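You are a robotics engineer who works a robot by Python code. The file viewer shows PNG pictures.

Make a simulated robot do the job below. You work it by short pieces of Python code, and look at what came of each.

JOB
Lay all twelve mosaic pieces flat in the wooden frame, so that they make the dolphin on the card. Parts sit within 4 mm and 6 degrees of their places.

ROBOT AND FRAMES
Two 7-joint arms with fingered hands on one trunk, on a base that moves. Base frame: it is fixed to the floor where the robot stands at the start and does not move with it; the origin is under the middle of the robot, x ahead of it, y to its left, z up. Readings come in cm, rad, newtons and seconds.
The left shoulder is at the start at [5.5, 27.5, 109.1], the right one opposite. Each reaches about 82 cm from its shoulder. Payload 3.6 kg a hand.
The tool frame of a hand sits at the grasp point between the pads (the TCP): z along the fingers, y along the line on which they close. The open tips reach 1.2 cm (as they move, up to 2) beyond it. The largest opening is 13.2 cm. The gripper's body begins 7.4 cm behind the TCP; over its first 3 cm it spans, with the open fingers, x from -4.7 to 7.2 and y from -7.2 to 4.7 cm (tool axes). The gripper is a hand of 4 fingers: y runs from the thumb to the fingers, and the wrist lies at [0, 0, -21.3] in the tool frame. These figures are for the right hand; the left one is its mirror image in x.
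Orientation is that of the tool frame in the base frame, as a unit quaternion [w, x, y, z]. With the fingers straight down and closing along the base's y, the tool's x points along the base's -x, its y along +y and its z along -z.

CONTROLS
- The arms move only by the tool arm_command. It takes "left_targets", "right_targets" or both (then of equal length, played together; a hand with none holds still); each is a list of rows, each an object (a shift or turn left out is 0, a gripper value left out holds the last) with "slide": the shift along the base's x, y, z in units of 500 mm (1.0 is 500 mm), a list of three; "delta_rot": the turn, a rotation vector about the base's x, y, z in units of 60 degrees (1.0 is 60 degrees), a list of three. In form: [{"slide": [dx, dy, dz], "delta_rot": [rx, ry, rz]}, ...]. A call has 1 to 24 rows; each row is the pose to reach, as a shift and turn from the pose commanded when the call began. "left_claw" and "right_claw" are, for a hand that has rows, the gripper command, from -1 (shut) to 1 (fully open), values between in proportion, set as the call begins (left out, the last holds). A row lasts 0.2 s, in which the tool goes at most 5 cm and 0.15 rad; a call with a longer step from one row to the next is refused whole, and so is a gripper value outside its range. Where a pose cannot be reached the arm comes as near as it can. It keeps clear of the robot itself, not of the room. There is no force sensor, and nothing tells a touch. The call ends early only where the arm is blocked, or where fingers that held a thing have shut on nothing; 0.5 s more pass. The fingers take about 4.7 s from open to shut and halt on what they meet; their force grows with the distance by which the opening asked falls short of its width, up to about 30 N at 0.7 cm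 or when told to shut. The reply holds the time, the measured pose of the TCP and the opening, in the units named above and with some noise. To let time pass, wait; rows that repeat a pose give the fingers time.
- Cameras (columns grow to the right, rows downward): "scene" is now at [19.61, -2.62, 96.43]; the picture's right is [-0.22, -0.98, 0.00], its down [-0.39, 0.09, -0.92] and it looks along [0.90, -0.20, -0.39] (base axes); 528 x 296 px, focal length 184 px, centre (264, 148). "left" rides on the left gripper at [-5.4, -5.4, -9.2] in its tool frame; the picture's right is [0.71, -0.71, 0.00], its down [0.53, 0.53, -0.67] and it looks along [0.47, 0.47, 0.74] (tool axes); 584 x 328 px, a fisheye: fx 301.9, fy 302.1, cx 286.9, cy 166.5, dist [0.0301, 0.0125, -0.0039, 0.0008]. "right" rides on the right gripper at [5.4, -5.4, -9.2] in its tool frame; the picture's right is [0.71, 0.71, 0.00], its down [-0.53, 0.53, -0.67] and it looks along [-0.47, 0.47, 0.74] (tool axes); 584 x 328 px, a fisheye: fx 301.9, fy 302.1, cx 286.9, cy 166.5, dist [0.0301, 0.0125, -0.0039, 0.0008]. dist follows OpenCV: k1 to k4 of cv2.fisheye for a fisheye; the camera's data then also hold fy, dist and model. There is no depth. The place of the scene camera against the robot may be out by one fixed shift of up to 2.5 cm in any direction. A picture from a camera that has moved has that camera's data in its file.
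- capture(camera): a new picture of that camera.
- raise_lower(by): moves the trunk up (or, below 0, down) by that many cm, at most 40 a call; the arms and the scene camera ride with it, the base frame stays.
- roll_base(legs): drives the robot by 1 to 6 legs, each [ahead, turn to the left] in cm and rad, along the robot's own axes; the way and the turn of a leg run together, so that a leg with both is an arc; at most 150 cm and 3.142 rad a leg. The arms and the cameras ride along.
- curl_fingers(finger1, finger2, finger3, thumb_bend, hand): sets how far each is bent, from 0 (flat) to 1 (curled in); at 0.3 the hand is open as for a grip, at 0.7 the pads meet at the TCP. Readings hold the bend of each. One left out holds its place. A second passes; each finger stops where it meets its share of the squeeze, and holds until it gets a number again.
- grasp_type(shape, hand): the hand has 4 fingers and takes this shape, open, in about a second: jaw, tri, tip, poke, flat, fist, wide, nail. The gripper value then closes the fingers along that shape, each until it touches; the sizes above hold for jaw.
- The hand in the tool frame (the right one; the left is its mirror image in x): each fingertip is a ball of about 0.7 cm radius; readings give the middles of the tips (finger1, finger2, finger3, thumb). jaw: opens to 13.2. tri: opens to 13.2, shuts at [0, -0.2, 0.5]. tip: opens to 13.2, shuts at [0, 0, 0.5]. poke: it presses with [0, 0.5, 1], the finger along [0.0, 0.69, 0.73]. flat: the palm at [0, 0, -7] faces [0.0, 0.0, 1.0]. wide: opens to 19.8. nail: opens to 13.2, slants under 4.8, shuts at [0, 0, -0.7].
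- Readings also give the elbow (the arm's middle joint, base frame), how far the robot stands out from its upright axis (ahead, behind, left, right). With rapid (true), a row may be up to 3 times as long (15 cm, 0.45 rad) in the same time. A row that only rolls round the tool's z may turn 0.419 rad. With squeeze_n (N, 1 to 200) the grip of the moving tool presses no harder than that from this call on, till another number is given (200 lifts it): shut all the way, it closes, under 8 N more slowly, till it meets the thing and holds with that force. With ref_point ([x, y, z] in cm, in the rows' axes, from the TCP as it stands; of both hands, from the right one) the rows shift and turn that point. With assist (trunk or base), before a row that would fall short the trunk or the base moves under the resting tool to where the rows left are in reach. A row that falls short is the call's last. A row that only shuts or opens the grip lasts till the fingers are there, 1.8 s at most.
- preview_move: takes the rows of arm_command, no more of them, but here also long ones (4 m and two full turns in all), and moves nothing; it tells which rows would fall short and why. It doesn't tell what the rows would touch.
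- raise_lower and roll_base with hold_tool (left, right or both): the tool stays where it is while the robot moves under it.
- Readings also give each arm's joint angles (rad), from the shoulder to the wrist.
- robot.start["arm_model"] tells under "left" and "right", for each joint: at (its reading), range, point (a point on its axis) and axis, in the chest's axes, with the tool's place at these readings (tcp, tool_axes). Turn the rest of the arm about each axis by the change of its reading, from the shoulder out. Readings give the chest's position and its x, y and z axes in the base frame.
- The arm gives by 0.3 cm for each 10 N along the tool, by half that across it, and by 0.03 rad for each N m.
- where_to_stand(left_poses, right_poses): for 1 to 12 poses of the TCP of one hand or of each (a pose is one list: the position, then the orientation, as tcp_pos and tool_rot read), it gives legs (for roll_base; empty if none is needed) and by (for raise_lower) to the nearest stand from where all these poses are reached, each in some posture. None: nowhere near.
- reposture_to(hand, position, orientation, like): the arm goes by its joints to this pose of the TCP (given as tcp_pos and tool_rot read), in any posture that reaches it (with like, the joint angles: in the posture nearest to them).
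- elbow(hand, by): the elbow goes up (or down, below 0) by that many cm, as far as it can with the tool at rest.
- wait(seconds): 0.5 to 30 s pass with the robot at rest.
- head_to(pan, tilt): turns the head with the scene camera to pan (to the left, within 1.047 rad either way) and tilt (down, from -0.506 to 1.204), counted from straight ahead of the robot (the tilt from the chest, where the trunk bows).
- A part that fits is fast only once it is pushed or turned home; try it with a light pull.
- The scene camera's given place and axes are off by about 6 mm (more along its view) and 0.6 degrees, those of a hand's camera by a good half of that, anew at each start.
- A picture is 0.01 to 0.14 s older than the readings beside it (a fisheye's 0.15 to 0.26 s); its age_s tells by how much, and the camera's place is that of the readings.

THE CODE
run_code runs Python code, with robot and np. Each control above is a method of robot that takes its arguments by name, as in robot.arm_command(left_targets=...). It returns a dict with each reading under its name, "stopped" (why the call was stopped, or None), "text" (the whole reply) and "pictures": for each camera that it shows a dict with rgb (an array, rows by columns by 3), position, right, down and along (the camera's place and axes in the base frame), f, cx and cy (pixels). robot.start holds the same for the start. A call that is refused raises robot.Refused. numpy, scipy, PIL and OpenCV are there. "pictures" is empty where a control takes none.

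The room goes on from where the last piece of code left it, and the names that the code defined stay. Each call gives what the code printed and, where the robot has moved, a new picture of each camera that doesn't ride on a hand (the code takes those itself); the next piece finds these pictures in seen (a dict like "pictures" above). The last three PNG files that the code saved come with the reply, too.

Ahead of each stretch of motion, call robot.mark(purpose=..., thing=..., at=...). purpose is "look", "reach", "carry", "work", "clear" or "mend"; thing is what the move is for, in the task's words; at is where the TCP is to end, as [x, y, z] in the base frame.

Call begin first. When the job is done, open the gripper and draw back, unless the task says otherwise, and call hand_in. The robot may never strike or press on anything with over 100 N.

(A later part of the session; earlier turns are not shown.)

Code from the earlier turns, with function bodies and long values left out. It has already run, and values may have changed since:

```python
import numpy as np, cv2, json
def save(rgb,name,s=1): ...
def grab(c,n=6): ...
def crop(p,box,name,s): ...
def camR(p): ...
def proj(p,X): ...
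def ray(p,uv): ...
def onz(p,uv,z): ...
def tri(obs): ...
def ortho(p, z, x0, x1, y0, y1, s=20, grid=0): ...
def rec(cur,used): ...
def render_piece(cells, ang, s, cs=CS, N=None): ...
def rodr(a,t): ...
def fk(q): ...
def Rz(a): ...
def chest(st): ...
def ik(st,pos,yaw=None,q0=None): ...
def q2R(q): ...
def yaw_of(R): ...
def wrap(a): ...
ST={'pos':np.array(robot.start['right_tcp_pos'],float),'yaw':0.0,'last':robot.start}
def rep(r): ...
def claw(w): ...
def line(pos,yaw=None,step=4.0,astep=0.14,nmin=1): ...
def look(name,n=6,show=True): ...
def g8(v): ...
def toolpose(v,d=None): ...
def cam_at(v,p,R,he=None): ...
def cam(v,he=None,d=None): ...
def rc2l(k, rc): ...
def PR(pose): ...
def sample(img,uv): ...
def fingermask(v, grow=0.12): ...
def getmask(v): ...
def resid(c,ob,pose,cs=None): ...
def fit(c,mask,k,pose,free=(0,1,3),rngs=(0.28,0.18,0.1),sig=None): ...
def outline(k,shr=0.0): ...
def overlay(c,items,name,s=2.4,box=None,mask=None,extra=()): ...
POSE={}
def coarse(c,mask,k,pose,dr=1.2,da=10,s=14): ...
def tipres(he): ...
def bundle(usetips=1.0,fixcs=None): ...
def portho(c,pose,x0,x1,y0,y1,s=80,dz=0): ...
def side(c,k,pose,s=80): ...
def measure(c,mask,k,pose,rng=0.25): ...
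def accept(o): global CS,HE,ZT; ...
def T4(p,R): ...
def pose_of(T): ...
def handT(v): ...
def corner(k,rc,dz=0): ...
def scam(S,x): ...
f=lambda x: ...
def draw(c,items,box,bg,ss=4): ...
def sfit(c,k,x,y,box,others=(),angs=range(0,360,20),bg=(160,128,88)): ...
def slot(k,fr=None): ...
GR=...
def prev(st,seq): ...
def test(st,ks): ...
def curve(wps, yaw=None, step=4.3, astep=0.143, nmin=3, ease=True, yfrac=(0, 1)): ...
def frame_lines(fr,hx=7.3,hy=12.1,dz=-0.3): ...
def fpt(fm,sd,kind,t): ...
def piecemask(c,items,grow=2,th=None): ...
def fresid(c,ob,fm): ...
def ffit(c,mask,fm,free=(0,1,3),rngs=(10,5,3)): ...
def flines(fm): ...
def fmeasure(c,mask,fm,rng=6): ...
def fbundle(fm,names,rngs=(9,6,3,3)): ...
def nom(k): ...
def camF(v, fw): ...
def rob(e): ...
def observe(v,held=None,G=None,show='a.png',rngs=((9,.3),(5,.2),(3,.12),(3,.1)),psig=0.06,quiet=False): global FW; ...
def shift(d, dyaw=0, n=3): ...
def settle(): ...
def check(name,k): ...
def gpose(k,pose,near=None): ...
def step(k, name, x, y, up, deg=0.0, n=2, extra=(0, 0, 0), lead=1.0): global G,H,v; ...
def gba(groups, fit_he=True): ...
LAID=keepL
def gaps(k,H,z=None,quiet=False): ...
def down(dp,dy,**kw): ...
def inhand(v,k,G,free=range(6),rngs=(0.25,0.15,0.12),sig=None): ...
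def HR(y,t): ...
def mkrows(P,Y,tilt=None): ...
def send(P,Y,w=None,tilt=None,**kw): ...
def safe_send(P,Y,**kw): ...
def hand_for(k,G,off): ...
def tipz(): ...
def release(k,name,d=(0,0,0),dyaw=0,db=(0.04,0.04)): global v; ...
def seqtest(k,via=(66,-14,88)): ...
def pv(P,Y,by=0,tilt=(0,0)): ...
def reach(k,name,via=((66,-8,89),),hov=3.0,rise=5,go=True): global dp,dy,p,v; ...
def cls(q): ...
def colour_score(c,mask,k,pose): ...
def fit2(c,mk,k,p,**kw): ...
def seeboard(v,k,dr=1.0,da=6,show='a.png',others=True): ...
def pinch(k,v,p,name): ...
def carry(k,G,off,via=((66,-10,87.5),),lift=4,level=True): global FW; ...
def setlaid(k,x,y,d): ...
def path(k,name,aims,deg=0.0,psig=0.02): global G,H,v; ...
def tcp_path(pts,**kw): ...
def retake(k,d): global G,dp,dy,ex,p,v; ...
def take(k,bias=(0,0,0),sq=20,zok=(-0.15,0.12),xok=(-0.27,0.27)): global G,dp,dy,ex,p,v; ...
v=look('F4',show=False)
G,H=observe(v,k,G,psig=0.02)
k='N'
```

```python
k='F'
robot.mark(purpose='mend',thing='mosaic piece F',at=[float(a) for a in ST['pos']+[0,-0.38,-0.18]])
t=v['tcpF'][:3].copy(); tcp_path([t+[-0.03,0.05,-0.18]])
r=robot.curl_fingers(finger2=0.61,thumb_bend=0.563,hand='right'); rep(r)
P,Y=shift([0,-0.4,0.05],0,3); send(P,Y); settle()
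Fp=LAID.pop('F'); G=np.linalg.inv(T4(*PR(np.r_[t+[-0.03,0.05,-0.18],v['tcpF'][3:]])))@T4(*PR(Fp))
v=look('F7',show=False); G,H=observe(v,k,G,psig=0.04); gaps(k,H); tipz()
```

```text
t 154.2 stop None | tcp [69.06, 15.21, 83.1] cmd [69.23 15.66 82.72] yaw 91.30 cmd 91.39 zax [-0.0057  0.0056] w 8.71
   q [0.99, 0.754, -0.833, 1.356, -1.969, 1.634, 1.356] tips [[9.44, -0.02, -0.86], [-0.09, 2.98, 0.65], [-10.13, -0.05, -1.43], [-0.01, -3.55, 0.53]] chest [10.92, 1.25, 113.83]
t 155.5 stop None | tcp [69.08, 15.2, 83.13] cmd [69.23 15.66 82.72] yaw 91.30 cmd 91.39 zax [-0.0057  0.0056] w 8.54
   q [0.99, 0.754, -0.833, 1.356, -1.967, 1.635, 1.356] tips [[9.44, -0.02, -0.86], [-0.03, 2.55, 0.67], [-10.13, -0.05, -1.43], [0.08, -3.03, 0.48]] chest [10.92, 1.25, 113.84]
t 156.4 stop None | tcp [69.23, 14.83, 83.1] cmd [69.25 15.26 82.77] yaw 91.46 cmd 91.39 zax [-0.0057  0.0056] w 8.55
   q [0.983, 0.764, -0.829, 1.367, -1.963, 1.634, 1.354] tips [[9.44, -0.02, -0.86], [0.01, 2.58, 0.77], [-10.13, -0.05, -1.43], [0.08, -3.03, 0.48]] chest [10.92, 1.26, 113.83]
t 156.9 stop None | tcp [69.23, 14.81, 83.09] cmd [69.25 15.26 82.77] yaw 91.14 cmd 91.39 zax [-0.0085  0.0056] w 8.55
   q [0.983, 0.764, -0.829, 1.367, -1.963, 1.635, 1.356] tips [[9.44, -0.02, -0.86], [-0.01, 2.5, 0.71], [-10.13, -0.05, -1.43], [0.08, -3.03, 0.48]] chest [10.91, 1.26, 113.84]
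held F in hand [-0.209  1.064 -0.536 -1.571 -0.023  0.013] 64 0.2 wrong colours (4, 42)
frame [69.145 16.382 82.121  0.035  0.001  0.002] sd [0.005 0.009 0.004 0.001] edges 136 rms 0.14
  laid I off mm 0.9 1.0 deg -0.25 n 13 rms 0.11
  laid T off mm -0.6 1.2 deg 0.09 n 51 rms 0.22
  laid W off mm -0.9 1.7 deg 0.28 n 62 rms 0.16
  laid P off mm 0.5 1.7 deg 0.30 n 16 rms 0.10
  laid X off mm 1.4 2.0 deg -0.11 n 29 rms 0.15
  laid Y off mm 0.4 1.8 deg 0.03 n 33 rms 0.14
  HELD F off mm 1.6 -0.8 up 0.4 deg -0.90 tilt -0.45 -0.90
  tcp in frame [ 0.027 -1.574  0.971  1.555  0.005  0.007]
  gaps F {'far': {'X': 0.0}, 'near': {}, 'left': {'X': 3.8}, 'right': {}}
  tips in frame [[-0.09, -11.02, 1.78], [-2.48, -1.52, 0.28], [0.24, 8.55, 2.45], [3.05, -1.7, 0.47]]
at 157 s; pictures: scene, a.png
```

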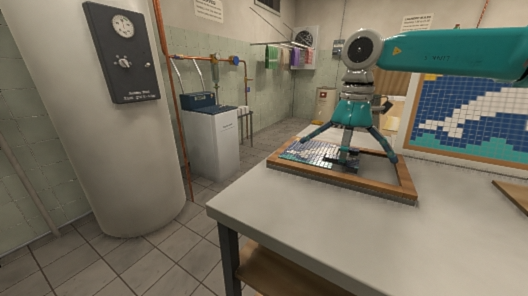

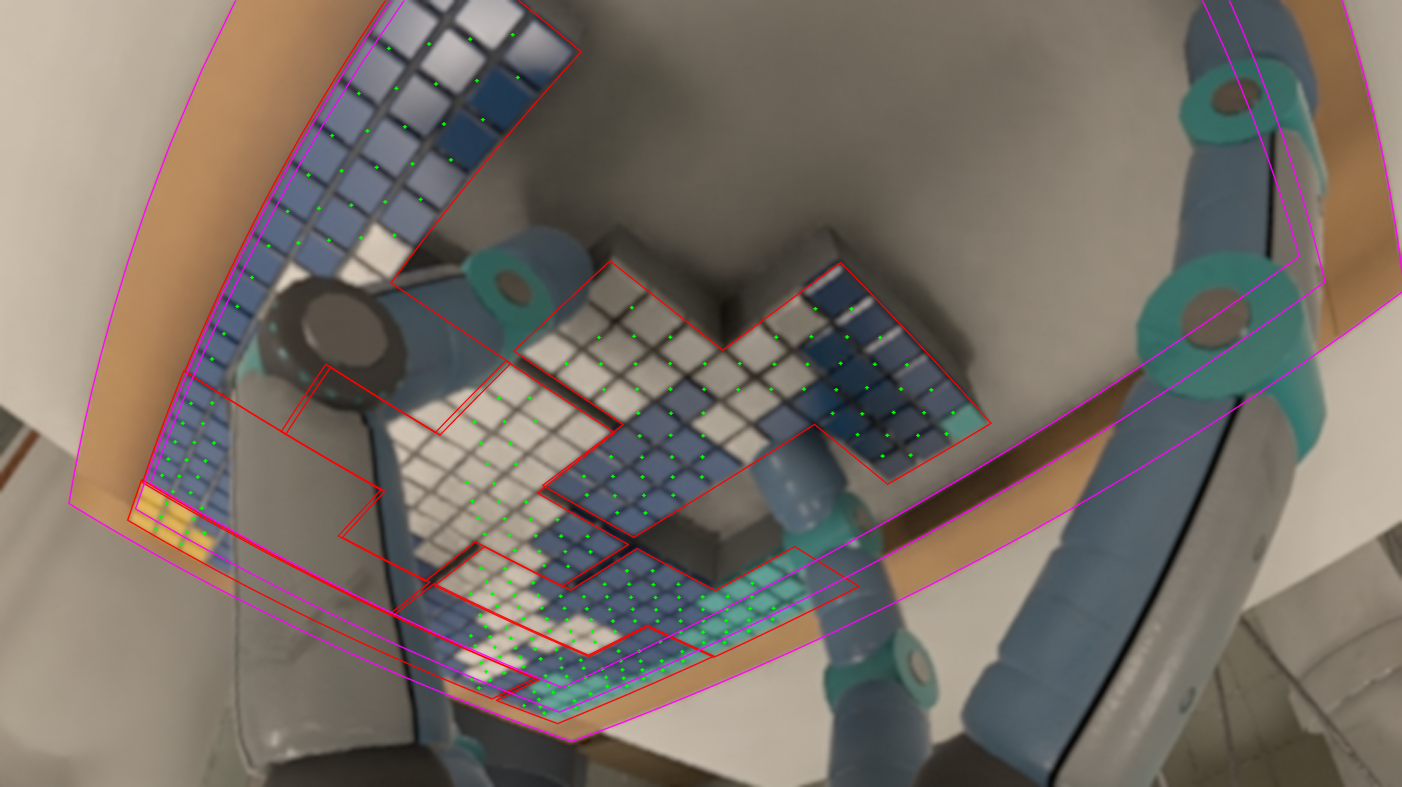

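```python
release(k,'F8',d=(0.4,-0.2,0),dyaw=1.0,db=(0.03,0.02))
gaps('N',nom('N'));
```

```text
t 157.5 stop None | tcp [69.28, 14.86, 83.06] cmd [69.29 15.25 82.77] yaw 92.11 cmd 92.39 zax [-0.0099  0.0012] w 8.55
   q [0.986, 0.761, -0.831, 1.358, -1.96, 1.634, 1.335] tips [[9.44, -0.02, -0.86], [-0.05, 2.56, 0.71], [-10.13, -0.05, -1.43], [0.08, -3.03, 0.48]] chest [10.91, 1.26, 113.84]
t 158.4 stop None | tcp [69.35, 14.94, 82.88] cmd [69.29 15.25 82.77] yaw 92.27 cmd 92.39 zax [-0.0072  0.0041] w 8.71
   q [0.984, 0.763, -0.833, 1.36, -1.962, 1.632, 1.335] tips [[9.44, -0.02, -0.86], [-0.09, 3.19, 0.57], [-10.13, -0.05, -1.43], [0.06, -3.46, 0.5]] chest [10.92, 1.25, 113.83]
frame [69.196 16.475 81.99   0.038  0.001 -0.001] sd [0.005 0.01  0.004 0.001] edges 135 rms 0.12
  laid I off mm 0.9 1.6 deg 0.30 n 13 rms 0.15
  laid T off mm -0.5 1.2 deg 0.14 n 52 rms 0.21
  laid W off mm -1.0 1.7 deg 0.20 n 64 rms 0.16
  laid P off mm 0.6 1.5 deg 0.70 n 11 rms 0.15
  laid X off mm 1.5 1.9 deg 0.01 n 38 rms 0.12
  laid Y off mm 0.4 1.8 deg 0.13 n 25 rms 0.15
  laid F off mm 1.9 -0.6 deg -0.05 n 70 rms 0.16
  tcp in frame [ 0.096 -1.539  0.891  1.572  0.004  0.008]
  free fit F off mm 2.0 -0.7 up 0.1 deg -0.11 tilt 0.00 -0.16 70 0.16
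  gaps F {'far': {'X': 0.5}, 'near': {}, 'left': {'X': 3.5}, 'right': {}}
  gaps N {'far': {'F': 2.9}, 'near': {'W': 1.8, 'rim': 1.0}, 'left': {'W': 2.6}, 'right': {'F': 1.6}}
at 158 s; pictures: scene, a.png
```

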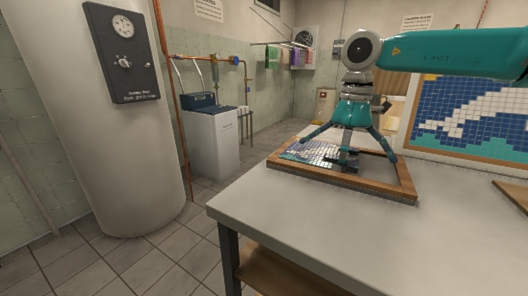

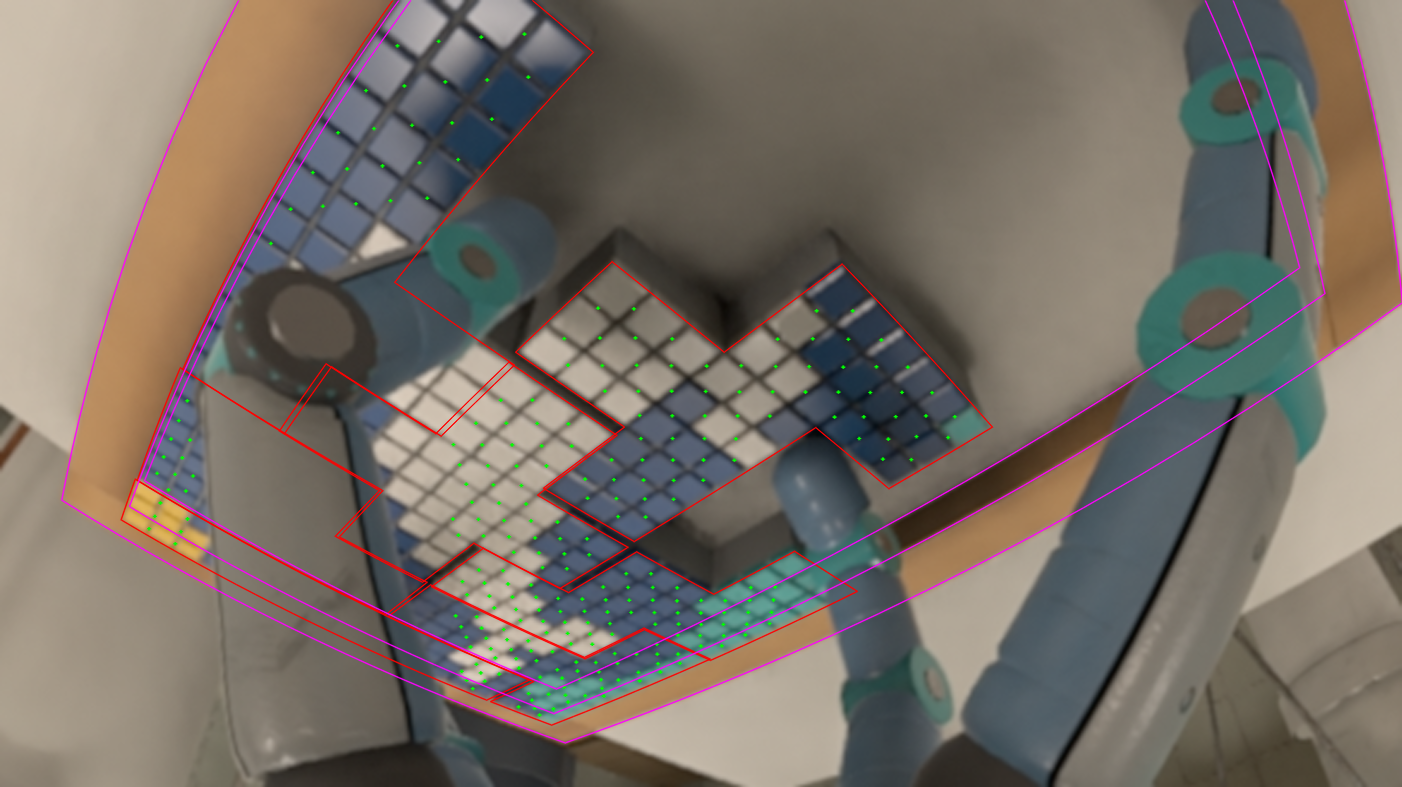

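```python
k='N'; GR['N']=((5,5.78),90,2); POSE['N']=POSE['N']+[-0.1,0.25,0,0,0,0]
reach(k,'N1',via=((68,-10,87),),hov=2.4,rise=5.5)
```

```text
15 there and back: every row is in reach
t 161.9 stop None | tcp [59.15, -34.61, 85.14] cmd [ 59.17 -34.2   84.88] yaw 78.55 cmd 78.66 zax [-0.001   0.0044] w 5.79
   q [0.087, 2.316, -1.23, 2.175, -1.019, 0.346, 0.604] tips [[9.23, -0.04, -0.58], [-0.03, 3.52, 0.52], [-9.63, -0.09, -0.88], [-0.04, -3.64, 0.52]] chest [10.88, 1.22, 113.88]
t 162.4 stop None | tcp [59.17, -34.61, 85.14] cmd [ 59.17 -34.2   84.88] yaw 78.55 cmd 78.66 zax [-0.001   0.0044] w 5.79
   q [0.087, 2.316, -1.229, 2.175, -1.021, 0.347, 0.606] tips [[9.23, -0.04, -0.58], [-0.03, 3.52, 0.52], [-9.63, -0.09, -0.88], [-0.04, -3.64, 0.52]] chest [10.89, 1.21, 113.88]
  (fit moved by a tile)
board N was [ 58.87 -34.43  82.01   6.09] now [ 59.409 -34.699  82.144   6.091] 57 0.23 wrong colours (12, 40)
  to go [ 0.53  0.15 -2.53] 0.43
at 162 s; pictures: scene, a.png
```

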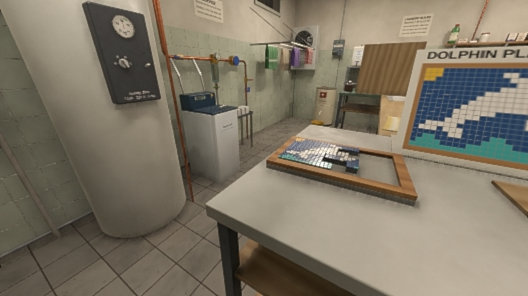

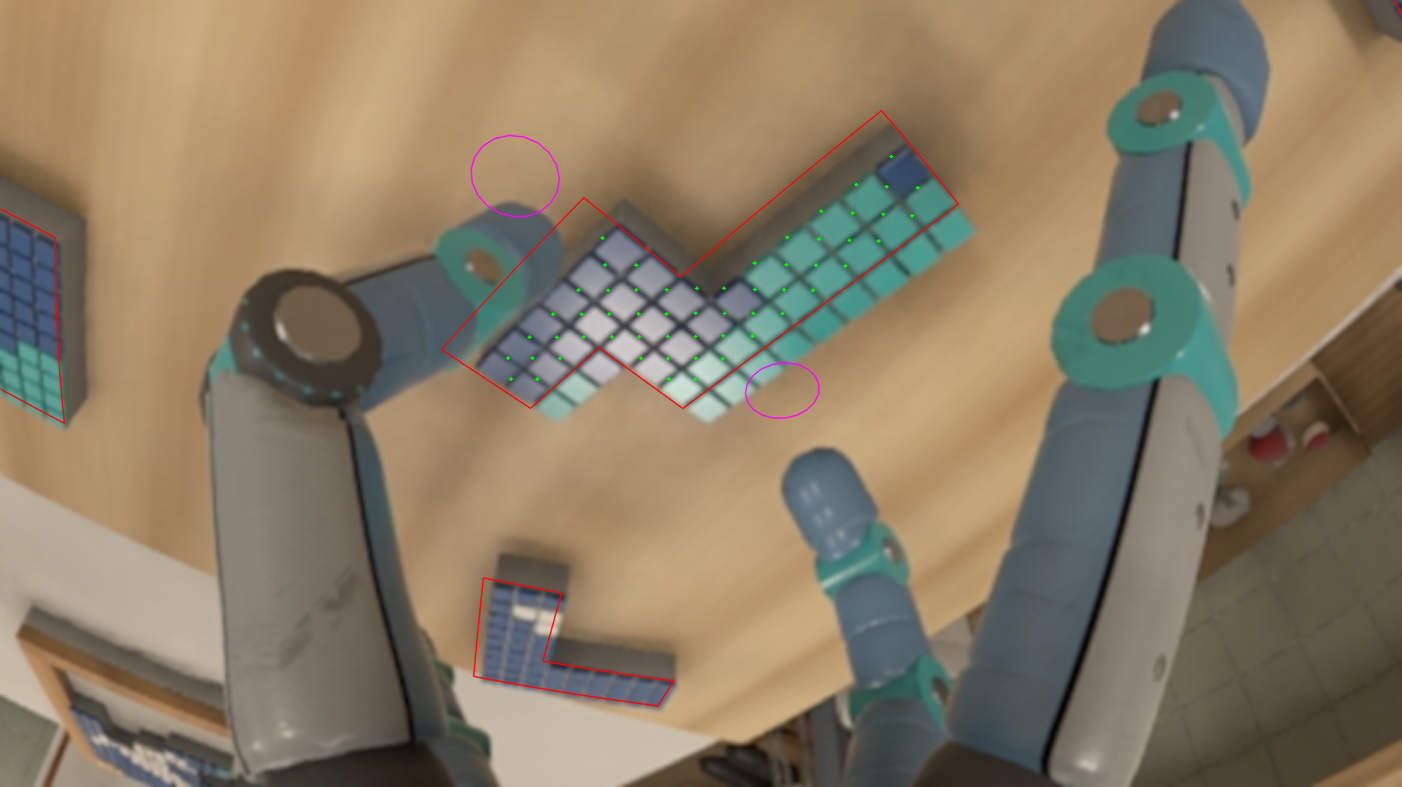

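```python
POSE['N'][:3]=[58.63,-34.55,82.14]; p,dp,dy=seeboard(v,'N',0); print(k,ST['pos'],np.degrees(ST['yaw']))
```

```text
board N was [ 58.63 -34.55  82.14   6.09] now [ 58.619 -34.543  82.141   6.089] 72 0.19 wrong colours (0, 45)
  to go [-0.26  0.3  -2.53] 0.33
N [ 59.16543221 -34.1977411   84.88149573] 78.66034704589899
at 162 s; pictures: a.png
```

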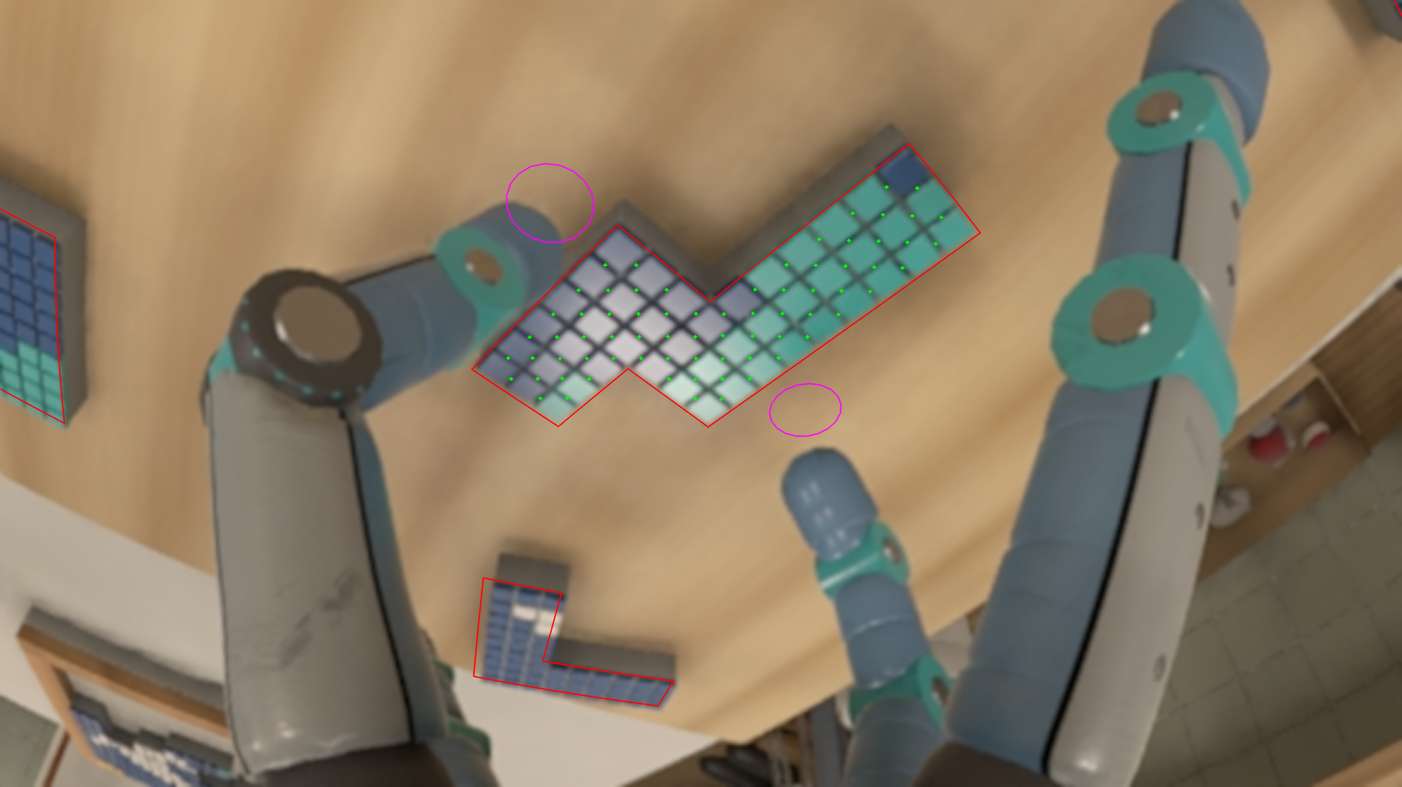

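```python
take('N',(0,0,0.05))
```

```text
t 163.7 stop None | tcp [58.9, -34.31, 82.58] cmd [ 58.91 -33.89  82.4 ] yaw 79.13 cmd 78.99 zax [-0.0023  0.0059] w 5.79
   q [-0.031, 2.25, -1.148, 2.161, -1.145, 0.288, 0.73] tips [[9.23, -0.04, -0.58], [-0.03, 3.52, 0.52], [-9.63, -0.09, -0.88], [-0.04, -3.64, 0.52]] chest [10.9, 1.22, 113.88]
t 164.2 stop None | tcp [58.9, -34.32, 82.61] cmd [ 58.91 -33.89  82.4 ] yaw 79.13 cmd 78.99 zax [-0.001   0.0044] w 5.79
   q [-0.031, 2.25, -1.148, 2.161, -1.145, 0.288, 0.73] tips [[9.23, -0.04, -0.58], [-0.03, 3.52, 0.52], [-9.63, -0.09, -0.88], [-0.04, -3.64, 0.52]] chest [10.89, 1.22, 113.88]
board N was [ 58.62 -34.54  82.14   6.09] now [ 58.629 -34.47   82.055   6.09 ] 72 0.16 wrong colours (0, 45)
  to go [ 0.02  0.09 -0.09] -0.19
  left over, hand axes [ 0.09 -0.   -0.09]
t 165.6 stop None | tcp [58.92, -34.33, 82.62] cmd [ 58.91 -33.89  82.4 ] yaw 79.13 cmd 78.99 zax [-0.001   0.0044] w 8.27
   q [-0.031, 2.251, -1.148, 2.161, -1.145, 0.288, 0.73] tips [[9.23, -0.04, -0.58], [-0.11, 2.39, 0.59], [-9.98, 0.0, -1.34], [-0.04, -3.09, 0.57]] chest [10.89, 1.22, 113.88]
t 166.1 stop None | tcp [58.91, -34.33, 82.61] cmd [ 58.91 -33.89  82.4 ] yaw 79.13 cmd 78.99 zax [-0.001   0.0044] w 8.3
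   q [-0.031, 2.25, -1.148, 2.161, -1.145, 0.288, 0.73] tips [[9.23, -0.04, -0.58], [-0.03, 2.45, 0.62], [-9.98, 0.0, -1.34], [0.04, -3.19, 0.57]] chest [10.89, 1.22, 113.88]
tip gap minus width 0.94 [0.09, 0.59, 0.0, 0.55]
held N in hand [-0.187 -0.014 -0.565 -1.576 -0.004  0.003] 65 0.22 wrong colours (0, 43)
at 166 s; pictures: scene, a.png, b.png
```

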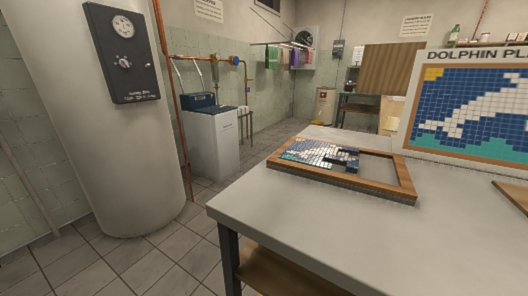

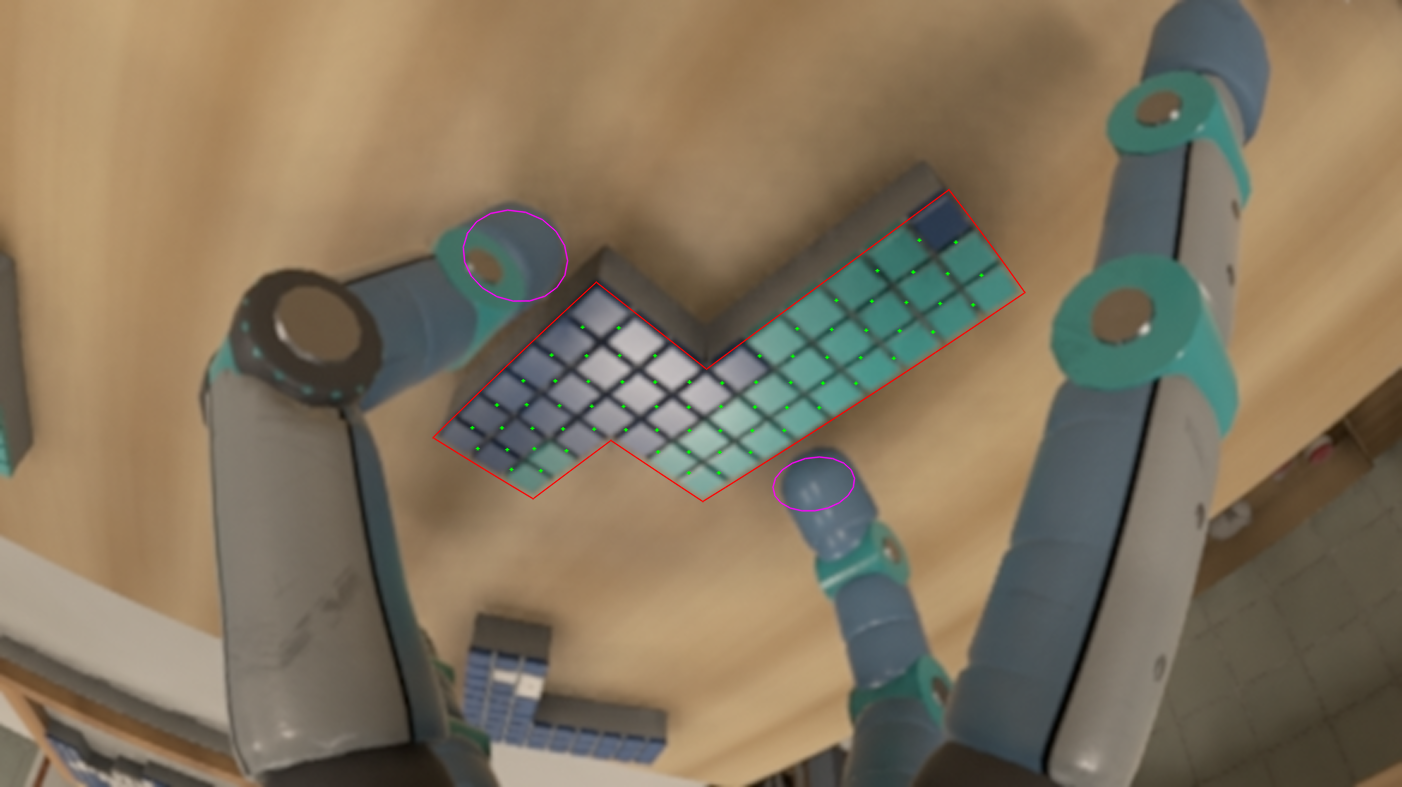

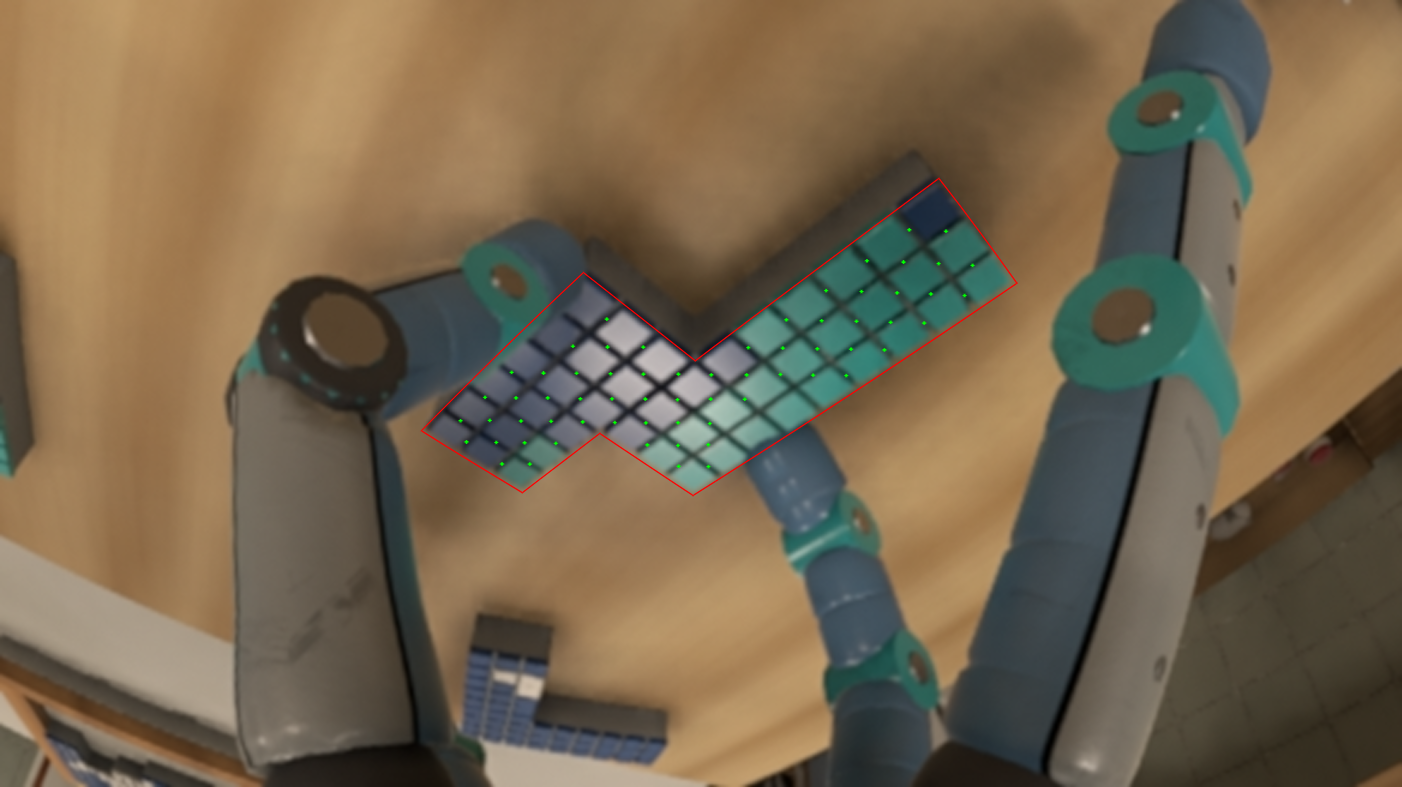

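```python
r=carry('N',G,[0.09,0.0,2.0],via=((66,-10,87.5),),level=False)
FW=np.array([69.15,16.35,82.05,0.036,0,0]); v=look('N4',show=False); G,H=observe(v,k,G,psig=0.02); gaps(k,H); tipz()
```

```text
15 [[0.0, 0.0, 0.5], [0.02, 0.06, 1.37], [0.66, 2.24, 3.11], [1.94, 6.53, 4.1]]
t 169.6 stop None | tcp [64.22, 14.42, 85.12] cmd [64.3  14.59 84.87] yaw 92.11 cmd 92.43 zax [0.0028 0.0029] w 8.31
   q [0.951, 0.792, -0.81, 1.604, -1.953, 1.717, 1.52] tips [[9.23, -0.04, -0.58], [-0.03, 2.45, 0.62], [-9.98, 0.0, -1.34], [0.03, -3.08, 0.57]] chest [10.93, 1.26, 113.81]
t 170.1 stop None | tcp [64.21, 14.4, 85.13] cmd [64.3  14.59 84.87] yaw 92.11 cmd 92.43 zax [0.0028 0.0029] w 8.33
   q [0.949, 0.794, -0.808, 1.607, -1.955, 1.716, 1.52] tips [[9.28, -0.01, -0.66], [-0.03, 2.45, 0.62], [-9.98, 0.0, -1.34], [0.03, -3.08, 0.57]] chest [10.93, 1.26, 113.81]
held N in hand [-0.187  0.014 -0.538 -1.575  0.011  0.004] 63 0.13 wrong colours (0, 42)
frame [69.014 16.506 82.045  0.035 -0.    -0.001] sd [0.006 0.01  0.006 0.001] edges 76 rms 0.14
  laid I off mm 0.8 1.0 deg -0.03 n 32 rms 0.12
  laid T off mm -0.7 1.2 deg -0.04 n 17 rms 0.18
  laid W off mm -1.0 1.6 deg 0.23 n 7 rms 0.07
  laid P off mm 0.5 1.9 deg -0.03 n 69 rms 0.06
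  laid X off mm 1.5 2.0 deg 0.06 n 33 rms 0.08
  laid Y off mm 0.5 1.8 deg 0.15 n 45 rms 0.06
  laid F off mm 2.0 -0.7 deg -0.00 n 52 rms 0.16
  HELD N off mm 1.5 0.4 up 21.5 deg -0.14 tilt -0.04 0.55
  tcp in frame [-4.872 -1.936  3.09   1.572  0.003 -0.002]
  gaps N {'far': {'F': 1.5}, 'near': {'W': 3.3, 'rim': 2.3}, 'left': {'W': 2.0}, 'right': {'F': 2.1}}
  tips in frame [[-4.85, -11.22, 3.72], [-7.32, -1.91, 2.47], [-4.89, 8.04, 4.46], [-1.79, -1.96, 2.53]]
at 170 s; pictures: scene, a.png
```

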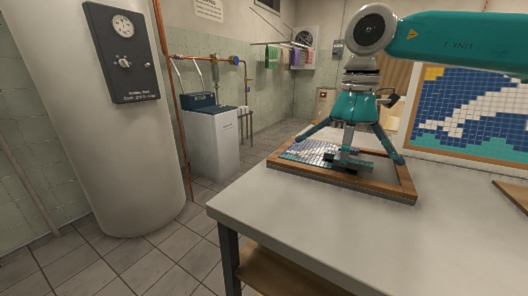

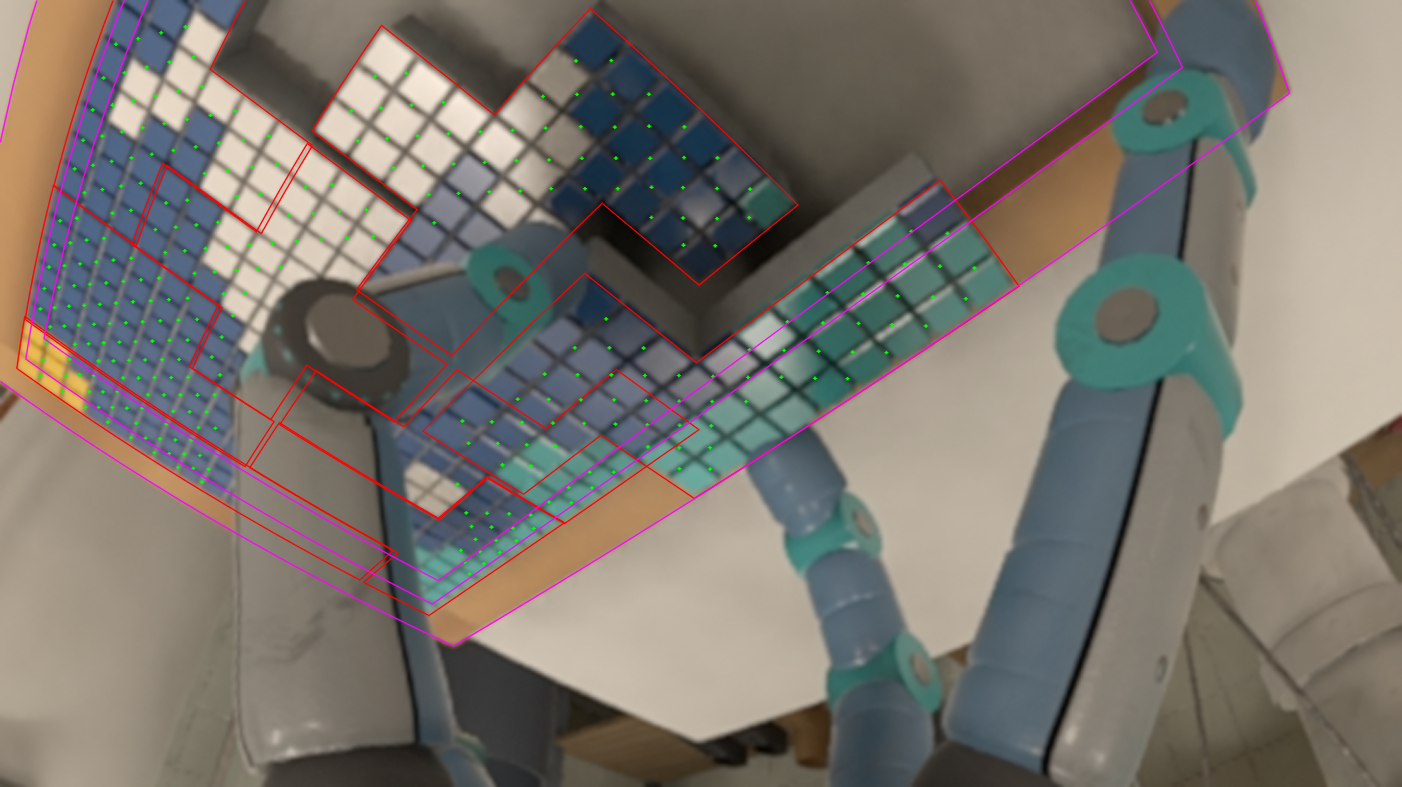

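```python
path(k,'N5',[(1.1,0.4,17.5),(1.1,0.4,13.5),(1.1,0.4,10.5),(1.0,0.8,8.8)],deg=0,psig=0.03)
```

```text
t 171.4 stop None | tcp [64.27, 14.27, 83.89] cmd [64.25 14.63 83.59] yaw 92.75 cmd 92.56 zax [0.0028 0.0029] w 8.33
   q [0.932, 0.789, -0.82, 1.599, -1.969, 1.691, 1.506] tips [[9.28, -0.01, -0.66], [-0.03, 2.45, 0.62], [-9.98, 0.0, -1.34], [0.03, -3.08, 0.57]] chest [10.92, 1.25, 113.81]
t 171.9 stop None | tcp [64.24, 14.27, 83.89] cmd [64.25 14.63 83.59] yaw 92.75 cmd 92.56 zax [0.0028 0.0029] w 8.4
   q [0.932, 0.789, -0.82, 1.6, -1.969, 1.693, 1.508] tips [[9.28, -0.01, -0.66], [0.07, 2.5, 0.68], [-9.98, 0.0, -1.34], [-0.08, -3.19, 0.67]] chest [10.92, 1.25, 113.81]
held N in hand [-0.182  0.015 -0.558 -1.575  0.007  0.003] 65 0.15 wrong colours (0, 43)
frame [69.123 16.496 82.08   0.038 -0.    -0.001] sd [0.008 0.011 0.005 0.001] edges 84 rms 0.12
  laid I off mm 0.6 0.9 deg -0.20 n 26 rms 0.13
  laid T off mm -0.8 1.2 deg 0.09 n 16 rms 0.18
  laid W off mm -1.1 1.6 deg 0.25 n 20 rms 0.23
  laid P off mm 0.3 1.9 deg -0.09 n 69 rms 0.08
  laid X off mm 1.3 2.0 deg 0.12 n 33 rms 0.10
  laid Y off mm 0.3 1.8 deg 0.17 n 47 rms 0.07
  laid F off mm 1.8 -0.7 deg 0.03 n 40 rms 0.17
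  HELD N off mm 0.7 -0.6 up 8.5 deg 0.34 tilt 0.04 0.27
  tcp in frame [-4.962 -2.041  1.812  1.581  0.003 -0.002]
asked mm [ -0.5   0.4 -12.7] 0.14 got [ -0.9  -1.  -13. ] 0.48
  gaps N {'far': {'F': 2.1}, 'near': {'W': 2.3, 'rim': 1.5}, 'left': {'W': 3.1}, 'right': {'F': 1.2}}
  tips in frame [[-4.86, -11.32, 2.44], [-7.46, -2.13, 1.13], [-5.07, 7.93, 3.18], [-1.77, -1.93, 1.15]]
at 172 s; pictures: scene, a.png
```

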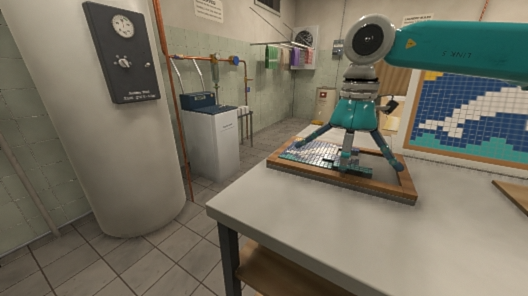

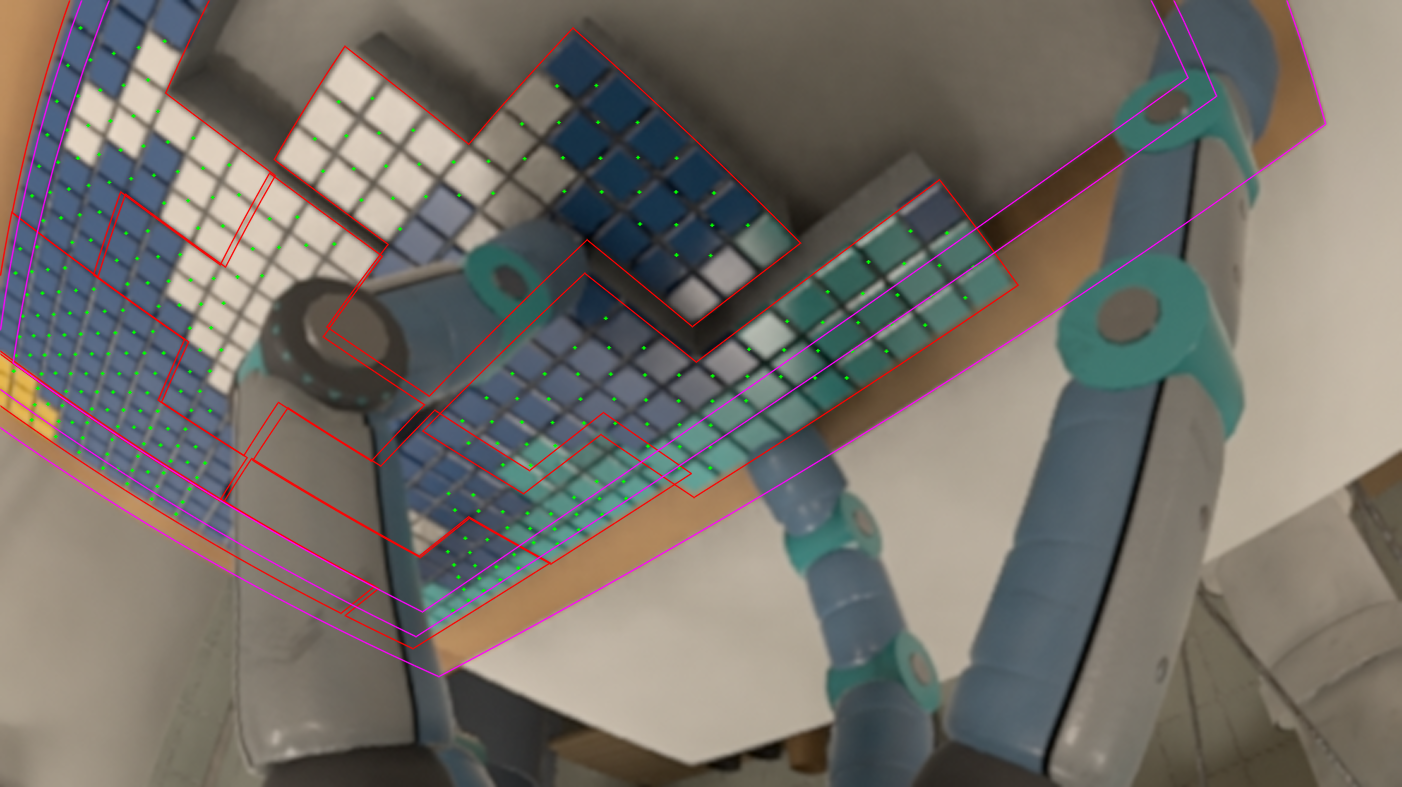

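```python
release(k,'N6',d=(0,2.3,0),dyaw=-0.2,db=(0.03,0.03))
```

```text
t 172.6 stop None | tcp [64.25, 14.44, 83.88] cmd [64.24 14.86 83.59] yaw 92.75 cmd 92.36 zax [0.0028 0.0029] w 8.36
   q [0.937, 0.785, -0.822, 1.593, -1.969, 1.693, 1.506] tips [[9.28, -0.01, -0.66], [0.0, 2.38, 0.65], [-9.98, 0.0, -1.34], [-0.06, -3.08, 0.54]] chest [10.93, 1.26, 113.81]
t 173.6 stop None | tcp [64.22, 14.46, 83.84] cmd [64.24 14.86 83.59] yaw 92.59 cmd 92.36 zax [0.0013 0.0043] w 8.52
   q [0.937, 0.784, -0.822, 1.593, -1.97, 1.693, 1.508] tips [[9.28, -0.01, -0.66], [0.02, 3.01, 0.61], [-9.98, 0.0, -1.34], [-0.04, -3.65, 0.65]] chest [10.92, 1.25, 113.81]
frame [69.151 16.475 82.01   0.035  0.001  0.001] sd [0.009 0.019 0.006 0.001] edges 83 rms 0.09
  laid I off mm 0.4 0.8 deg -0.28 n 27 rms 0.16
  laid T off mm -0.7 0.9 deg -0.23 n 20 rms 0.16
  laid W off mm -1.2 1.5 deg 0.31 n 43 rms 0.12
  laid P off mm 0.1 1.9 deg -0.06 n 65 rms 0.11
  laid X off mm 1.1 2.0 deg 0.17 n 22 rms 0.11
  laid Y off mm 0.1 1.8 deg 0.17 n 46 rms 0.07
  laid F off mm 1.7 -0.8 deg 0.02 n 42 rms 0.19
  laid N off mm 2.5 1.3 deg 0.46 n 70 rms 0.19
  tcp in frame [-5.    -1.841  1.826  1.581  0.003 -0.003]
  free fit N off mm 2.5 1.2 up 0.1 deg 0.39 tilt -0.08 -0.42 70 0.14
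  gaps N {'far': {'F': 0.0}, 'near': {'W': 4.2, 'rim': 3.3}, 'left': {'W': 1.1}, 'right': {'F': 3.1}}
at 174 s; pictures: scene, a.png
```

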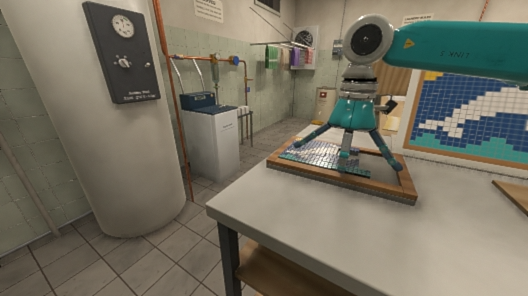

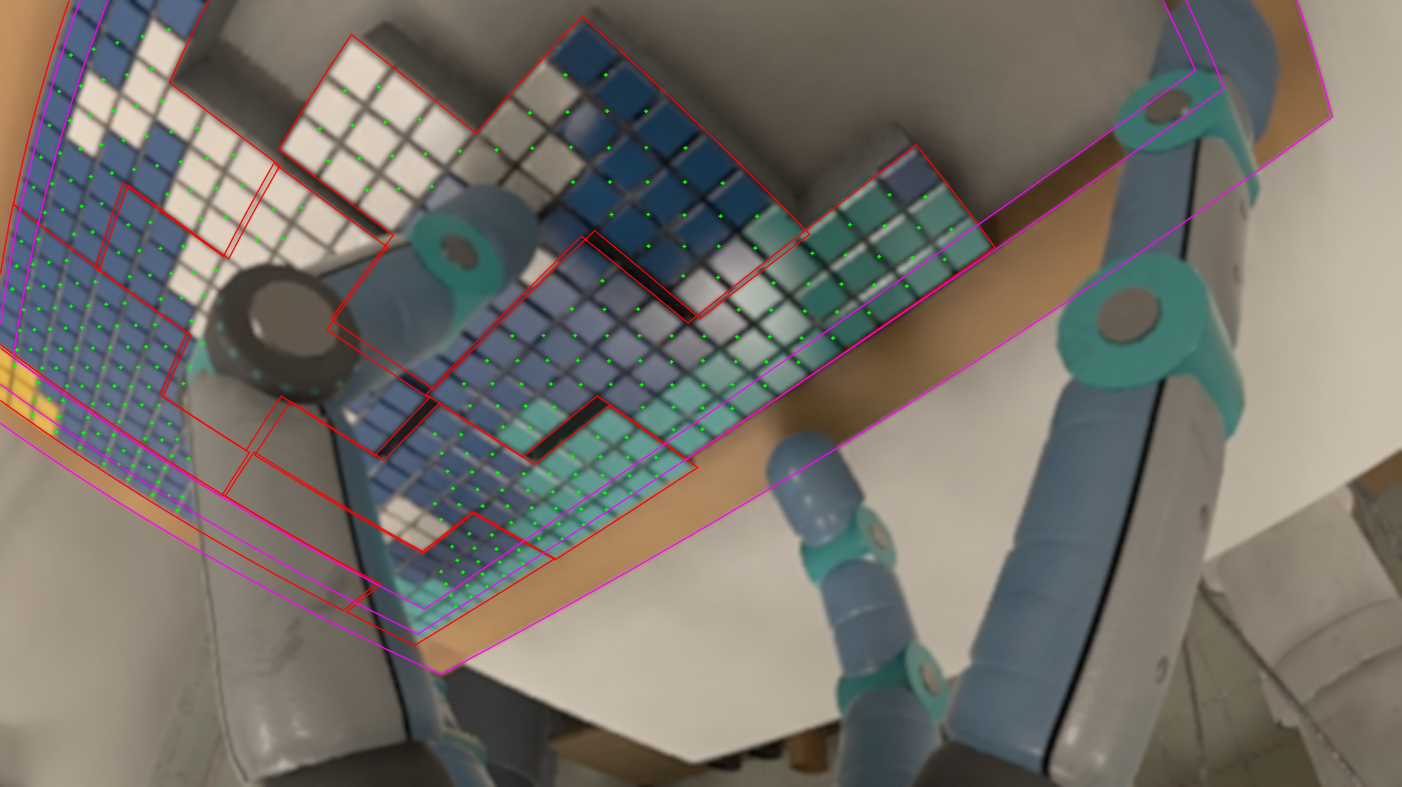

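```python
print(GR)
for g_ in [((3.5,7.5),0,1),((3.5,7.5),180,1),((3.5,7.5),90,3)]:
    GR['Z']=g_; print(g_,gpose('Z',POSE['Z']))
    for via in [((71,-10,87.5),(69,-42,87)),((66,-10,87.5),(63,-40,87)),((64,-10,87.5),)]:
        try: reach('Z','Z1',via=via,hov=2.4,rise=4,go=False)
        except Exception as e: print('err',str(e)[:200])
print({j:np.round(POSE[j],2) for j in 'ZLUV'})
```

```text
{'I': ((2.5, 0.5), 0, 1), 'T': ((4.5, 1.5), 90, 3), 'P': ((1.3, 2), 180, 2), 'W': ((5, 3.42), 90, 2), 'X': ((2.5, 3.5), 180, 3), 'Y': ((1, 4.77), 90, 2), 'N': ((5, 5.78), 90, 2), 'F': ((3, 5.6), 90, 2), 'Z': ((3.5, 7.5), 0, 1), 'L': ((1.5, 7.3), 90, 1), 'U': ((4.5, 9.5), 180, 1), 'V': ((0.5, 8.58), 90, 1)}
((3.5, 7.5), 0, 1) (array([ 53.98020414, -49.90240784,  82.48149573]), np.float64(0.05778280997907581))
19 there and back: every row is in reach
18 there and back: every row is in reach
17 there and back: every row is in reach
((3.5, 7.5), 180, 1) (array([ 53.98020414, -49.90240784,  82.48149573]), np.float64(3.199375463568869))
19 there and back: every row is in reach
18 there and back: every row is in reach
17 there and back: every row is in reach
((3.5, 7.5), 90, 3) (array([ 53.98020414, -49.90240784,  82.48149573]), np.float64(1.6285791367739724))
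19 there and back: every row is in reach
18 there and back: every row is in reach
17 there and back: every row is in reach
{'Z': array([ 53.98, -49.9 ,  82.01,   0.06,   0.  ,   0.  ]), 'L': array([ 67.49, -47.62,  82.01,   0.97,   0.  ,   0.  ]), 'U': array([ 74.77, -24.76,  82.01,   4.72,   0.  ,   0.  ]), 'V': array([ 54.88, -19.37,  82.01,   1.88,   0.  ,   0.  ])}
at 174 s; pictures: scene
```

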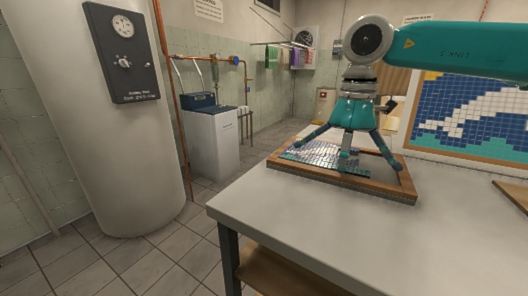

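```python
GR['Z']=((3.5,7.5),90,3); k='Z'
reach('Z','Z1',via=((64,-10,87.5),),hov=2.4,rise=4,go=True)
```

```text
17 there and back: every row is in reach
t 177.5 stop None | tcp [53.95, -50.16, 85.0] cmd [ 53.98 -49.9   84.88] yaw 93.08 cmd 93.31 zax [-0.003   0.0056] w 8.13
   q [0.731, 2.375, -2.114, 1.885, -0.642, 0.464, -0.49] tips [[9.1, 0.02, -0.58], [0.04, 4.66, 0.49], [-9.61, 0.0, -0.92], [0.05, -4.71, 0.52]] chest [10.89, 1.22, 113.78]
t 178.0 stop None | tcp [53.94, -50.15, 85.01] cmd [ 53.98 -49.9   84.88] yaw 93.16 cmd 93.31 zax [-0.0029  0.0028] w 8.13
   q [0.728, 2.375, -2.11, 1.887, -0.644, 0.464, -0.489] tips [[9.1, 0.02, -0.58], [0.04, 4.66, 0.49], [-9.61, 0.0, -0.92], [0.05, -4.71, 0.52]] chest [10.88, 1.21, 113.79]
board Z was [ 53.98 -49.9   82.01   0.06] now [ 53.975 -49.705  82.077   0.065] 70 0.09 wrong colours (0, 45)
  to go [ 0.04  0.45 -2.46] 0.55
at 178 s; pictures: scene, a.png
```

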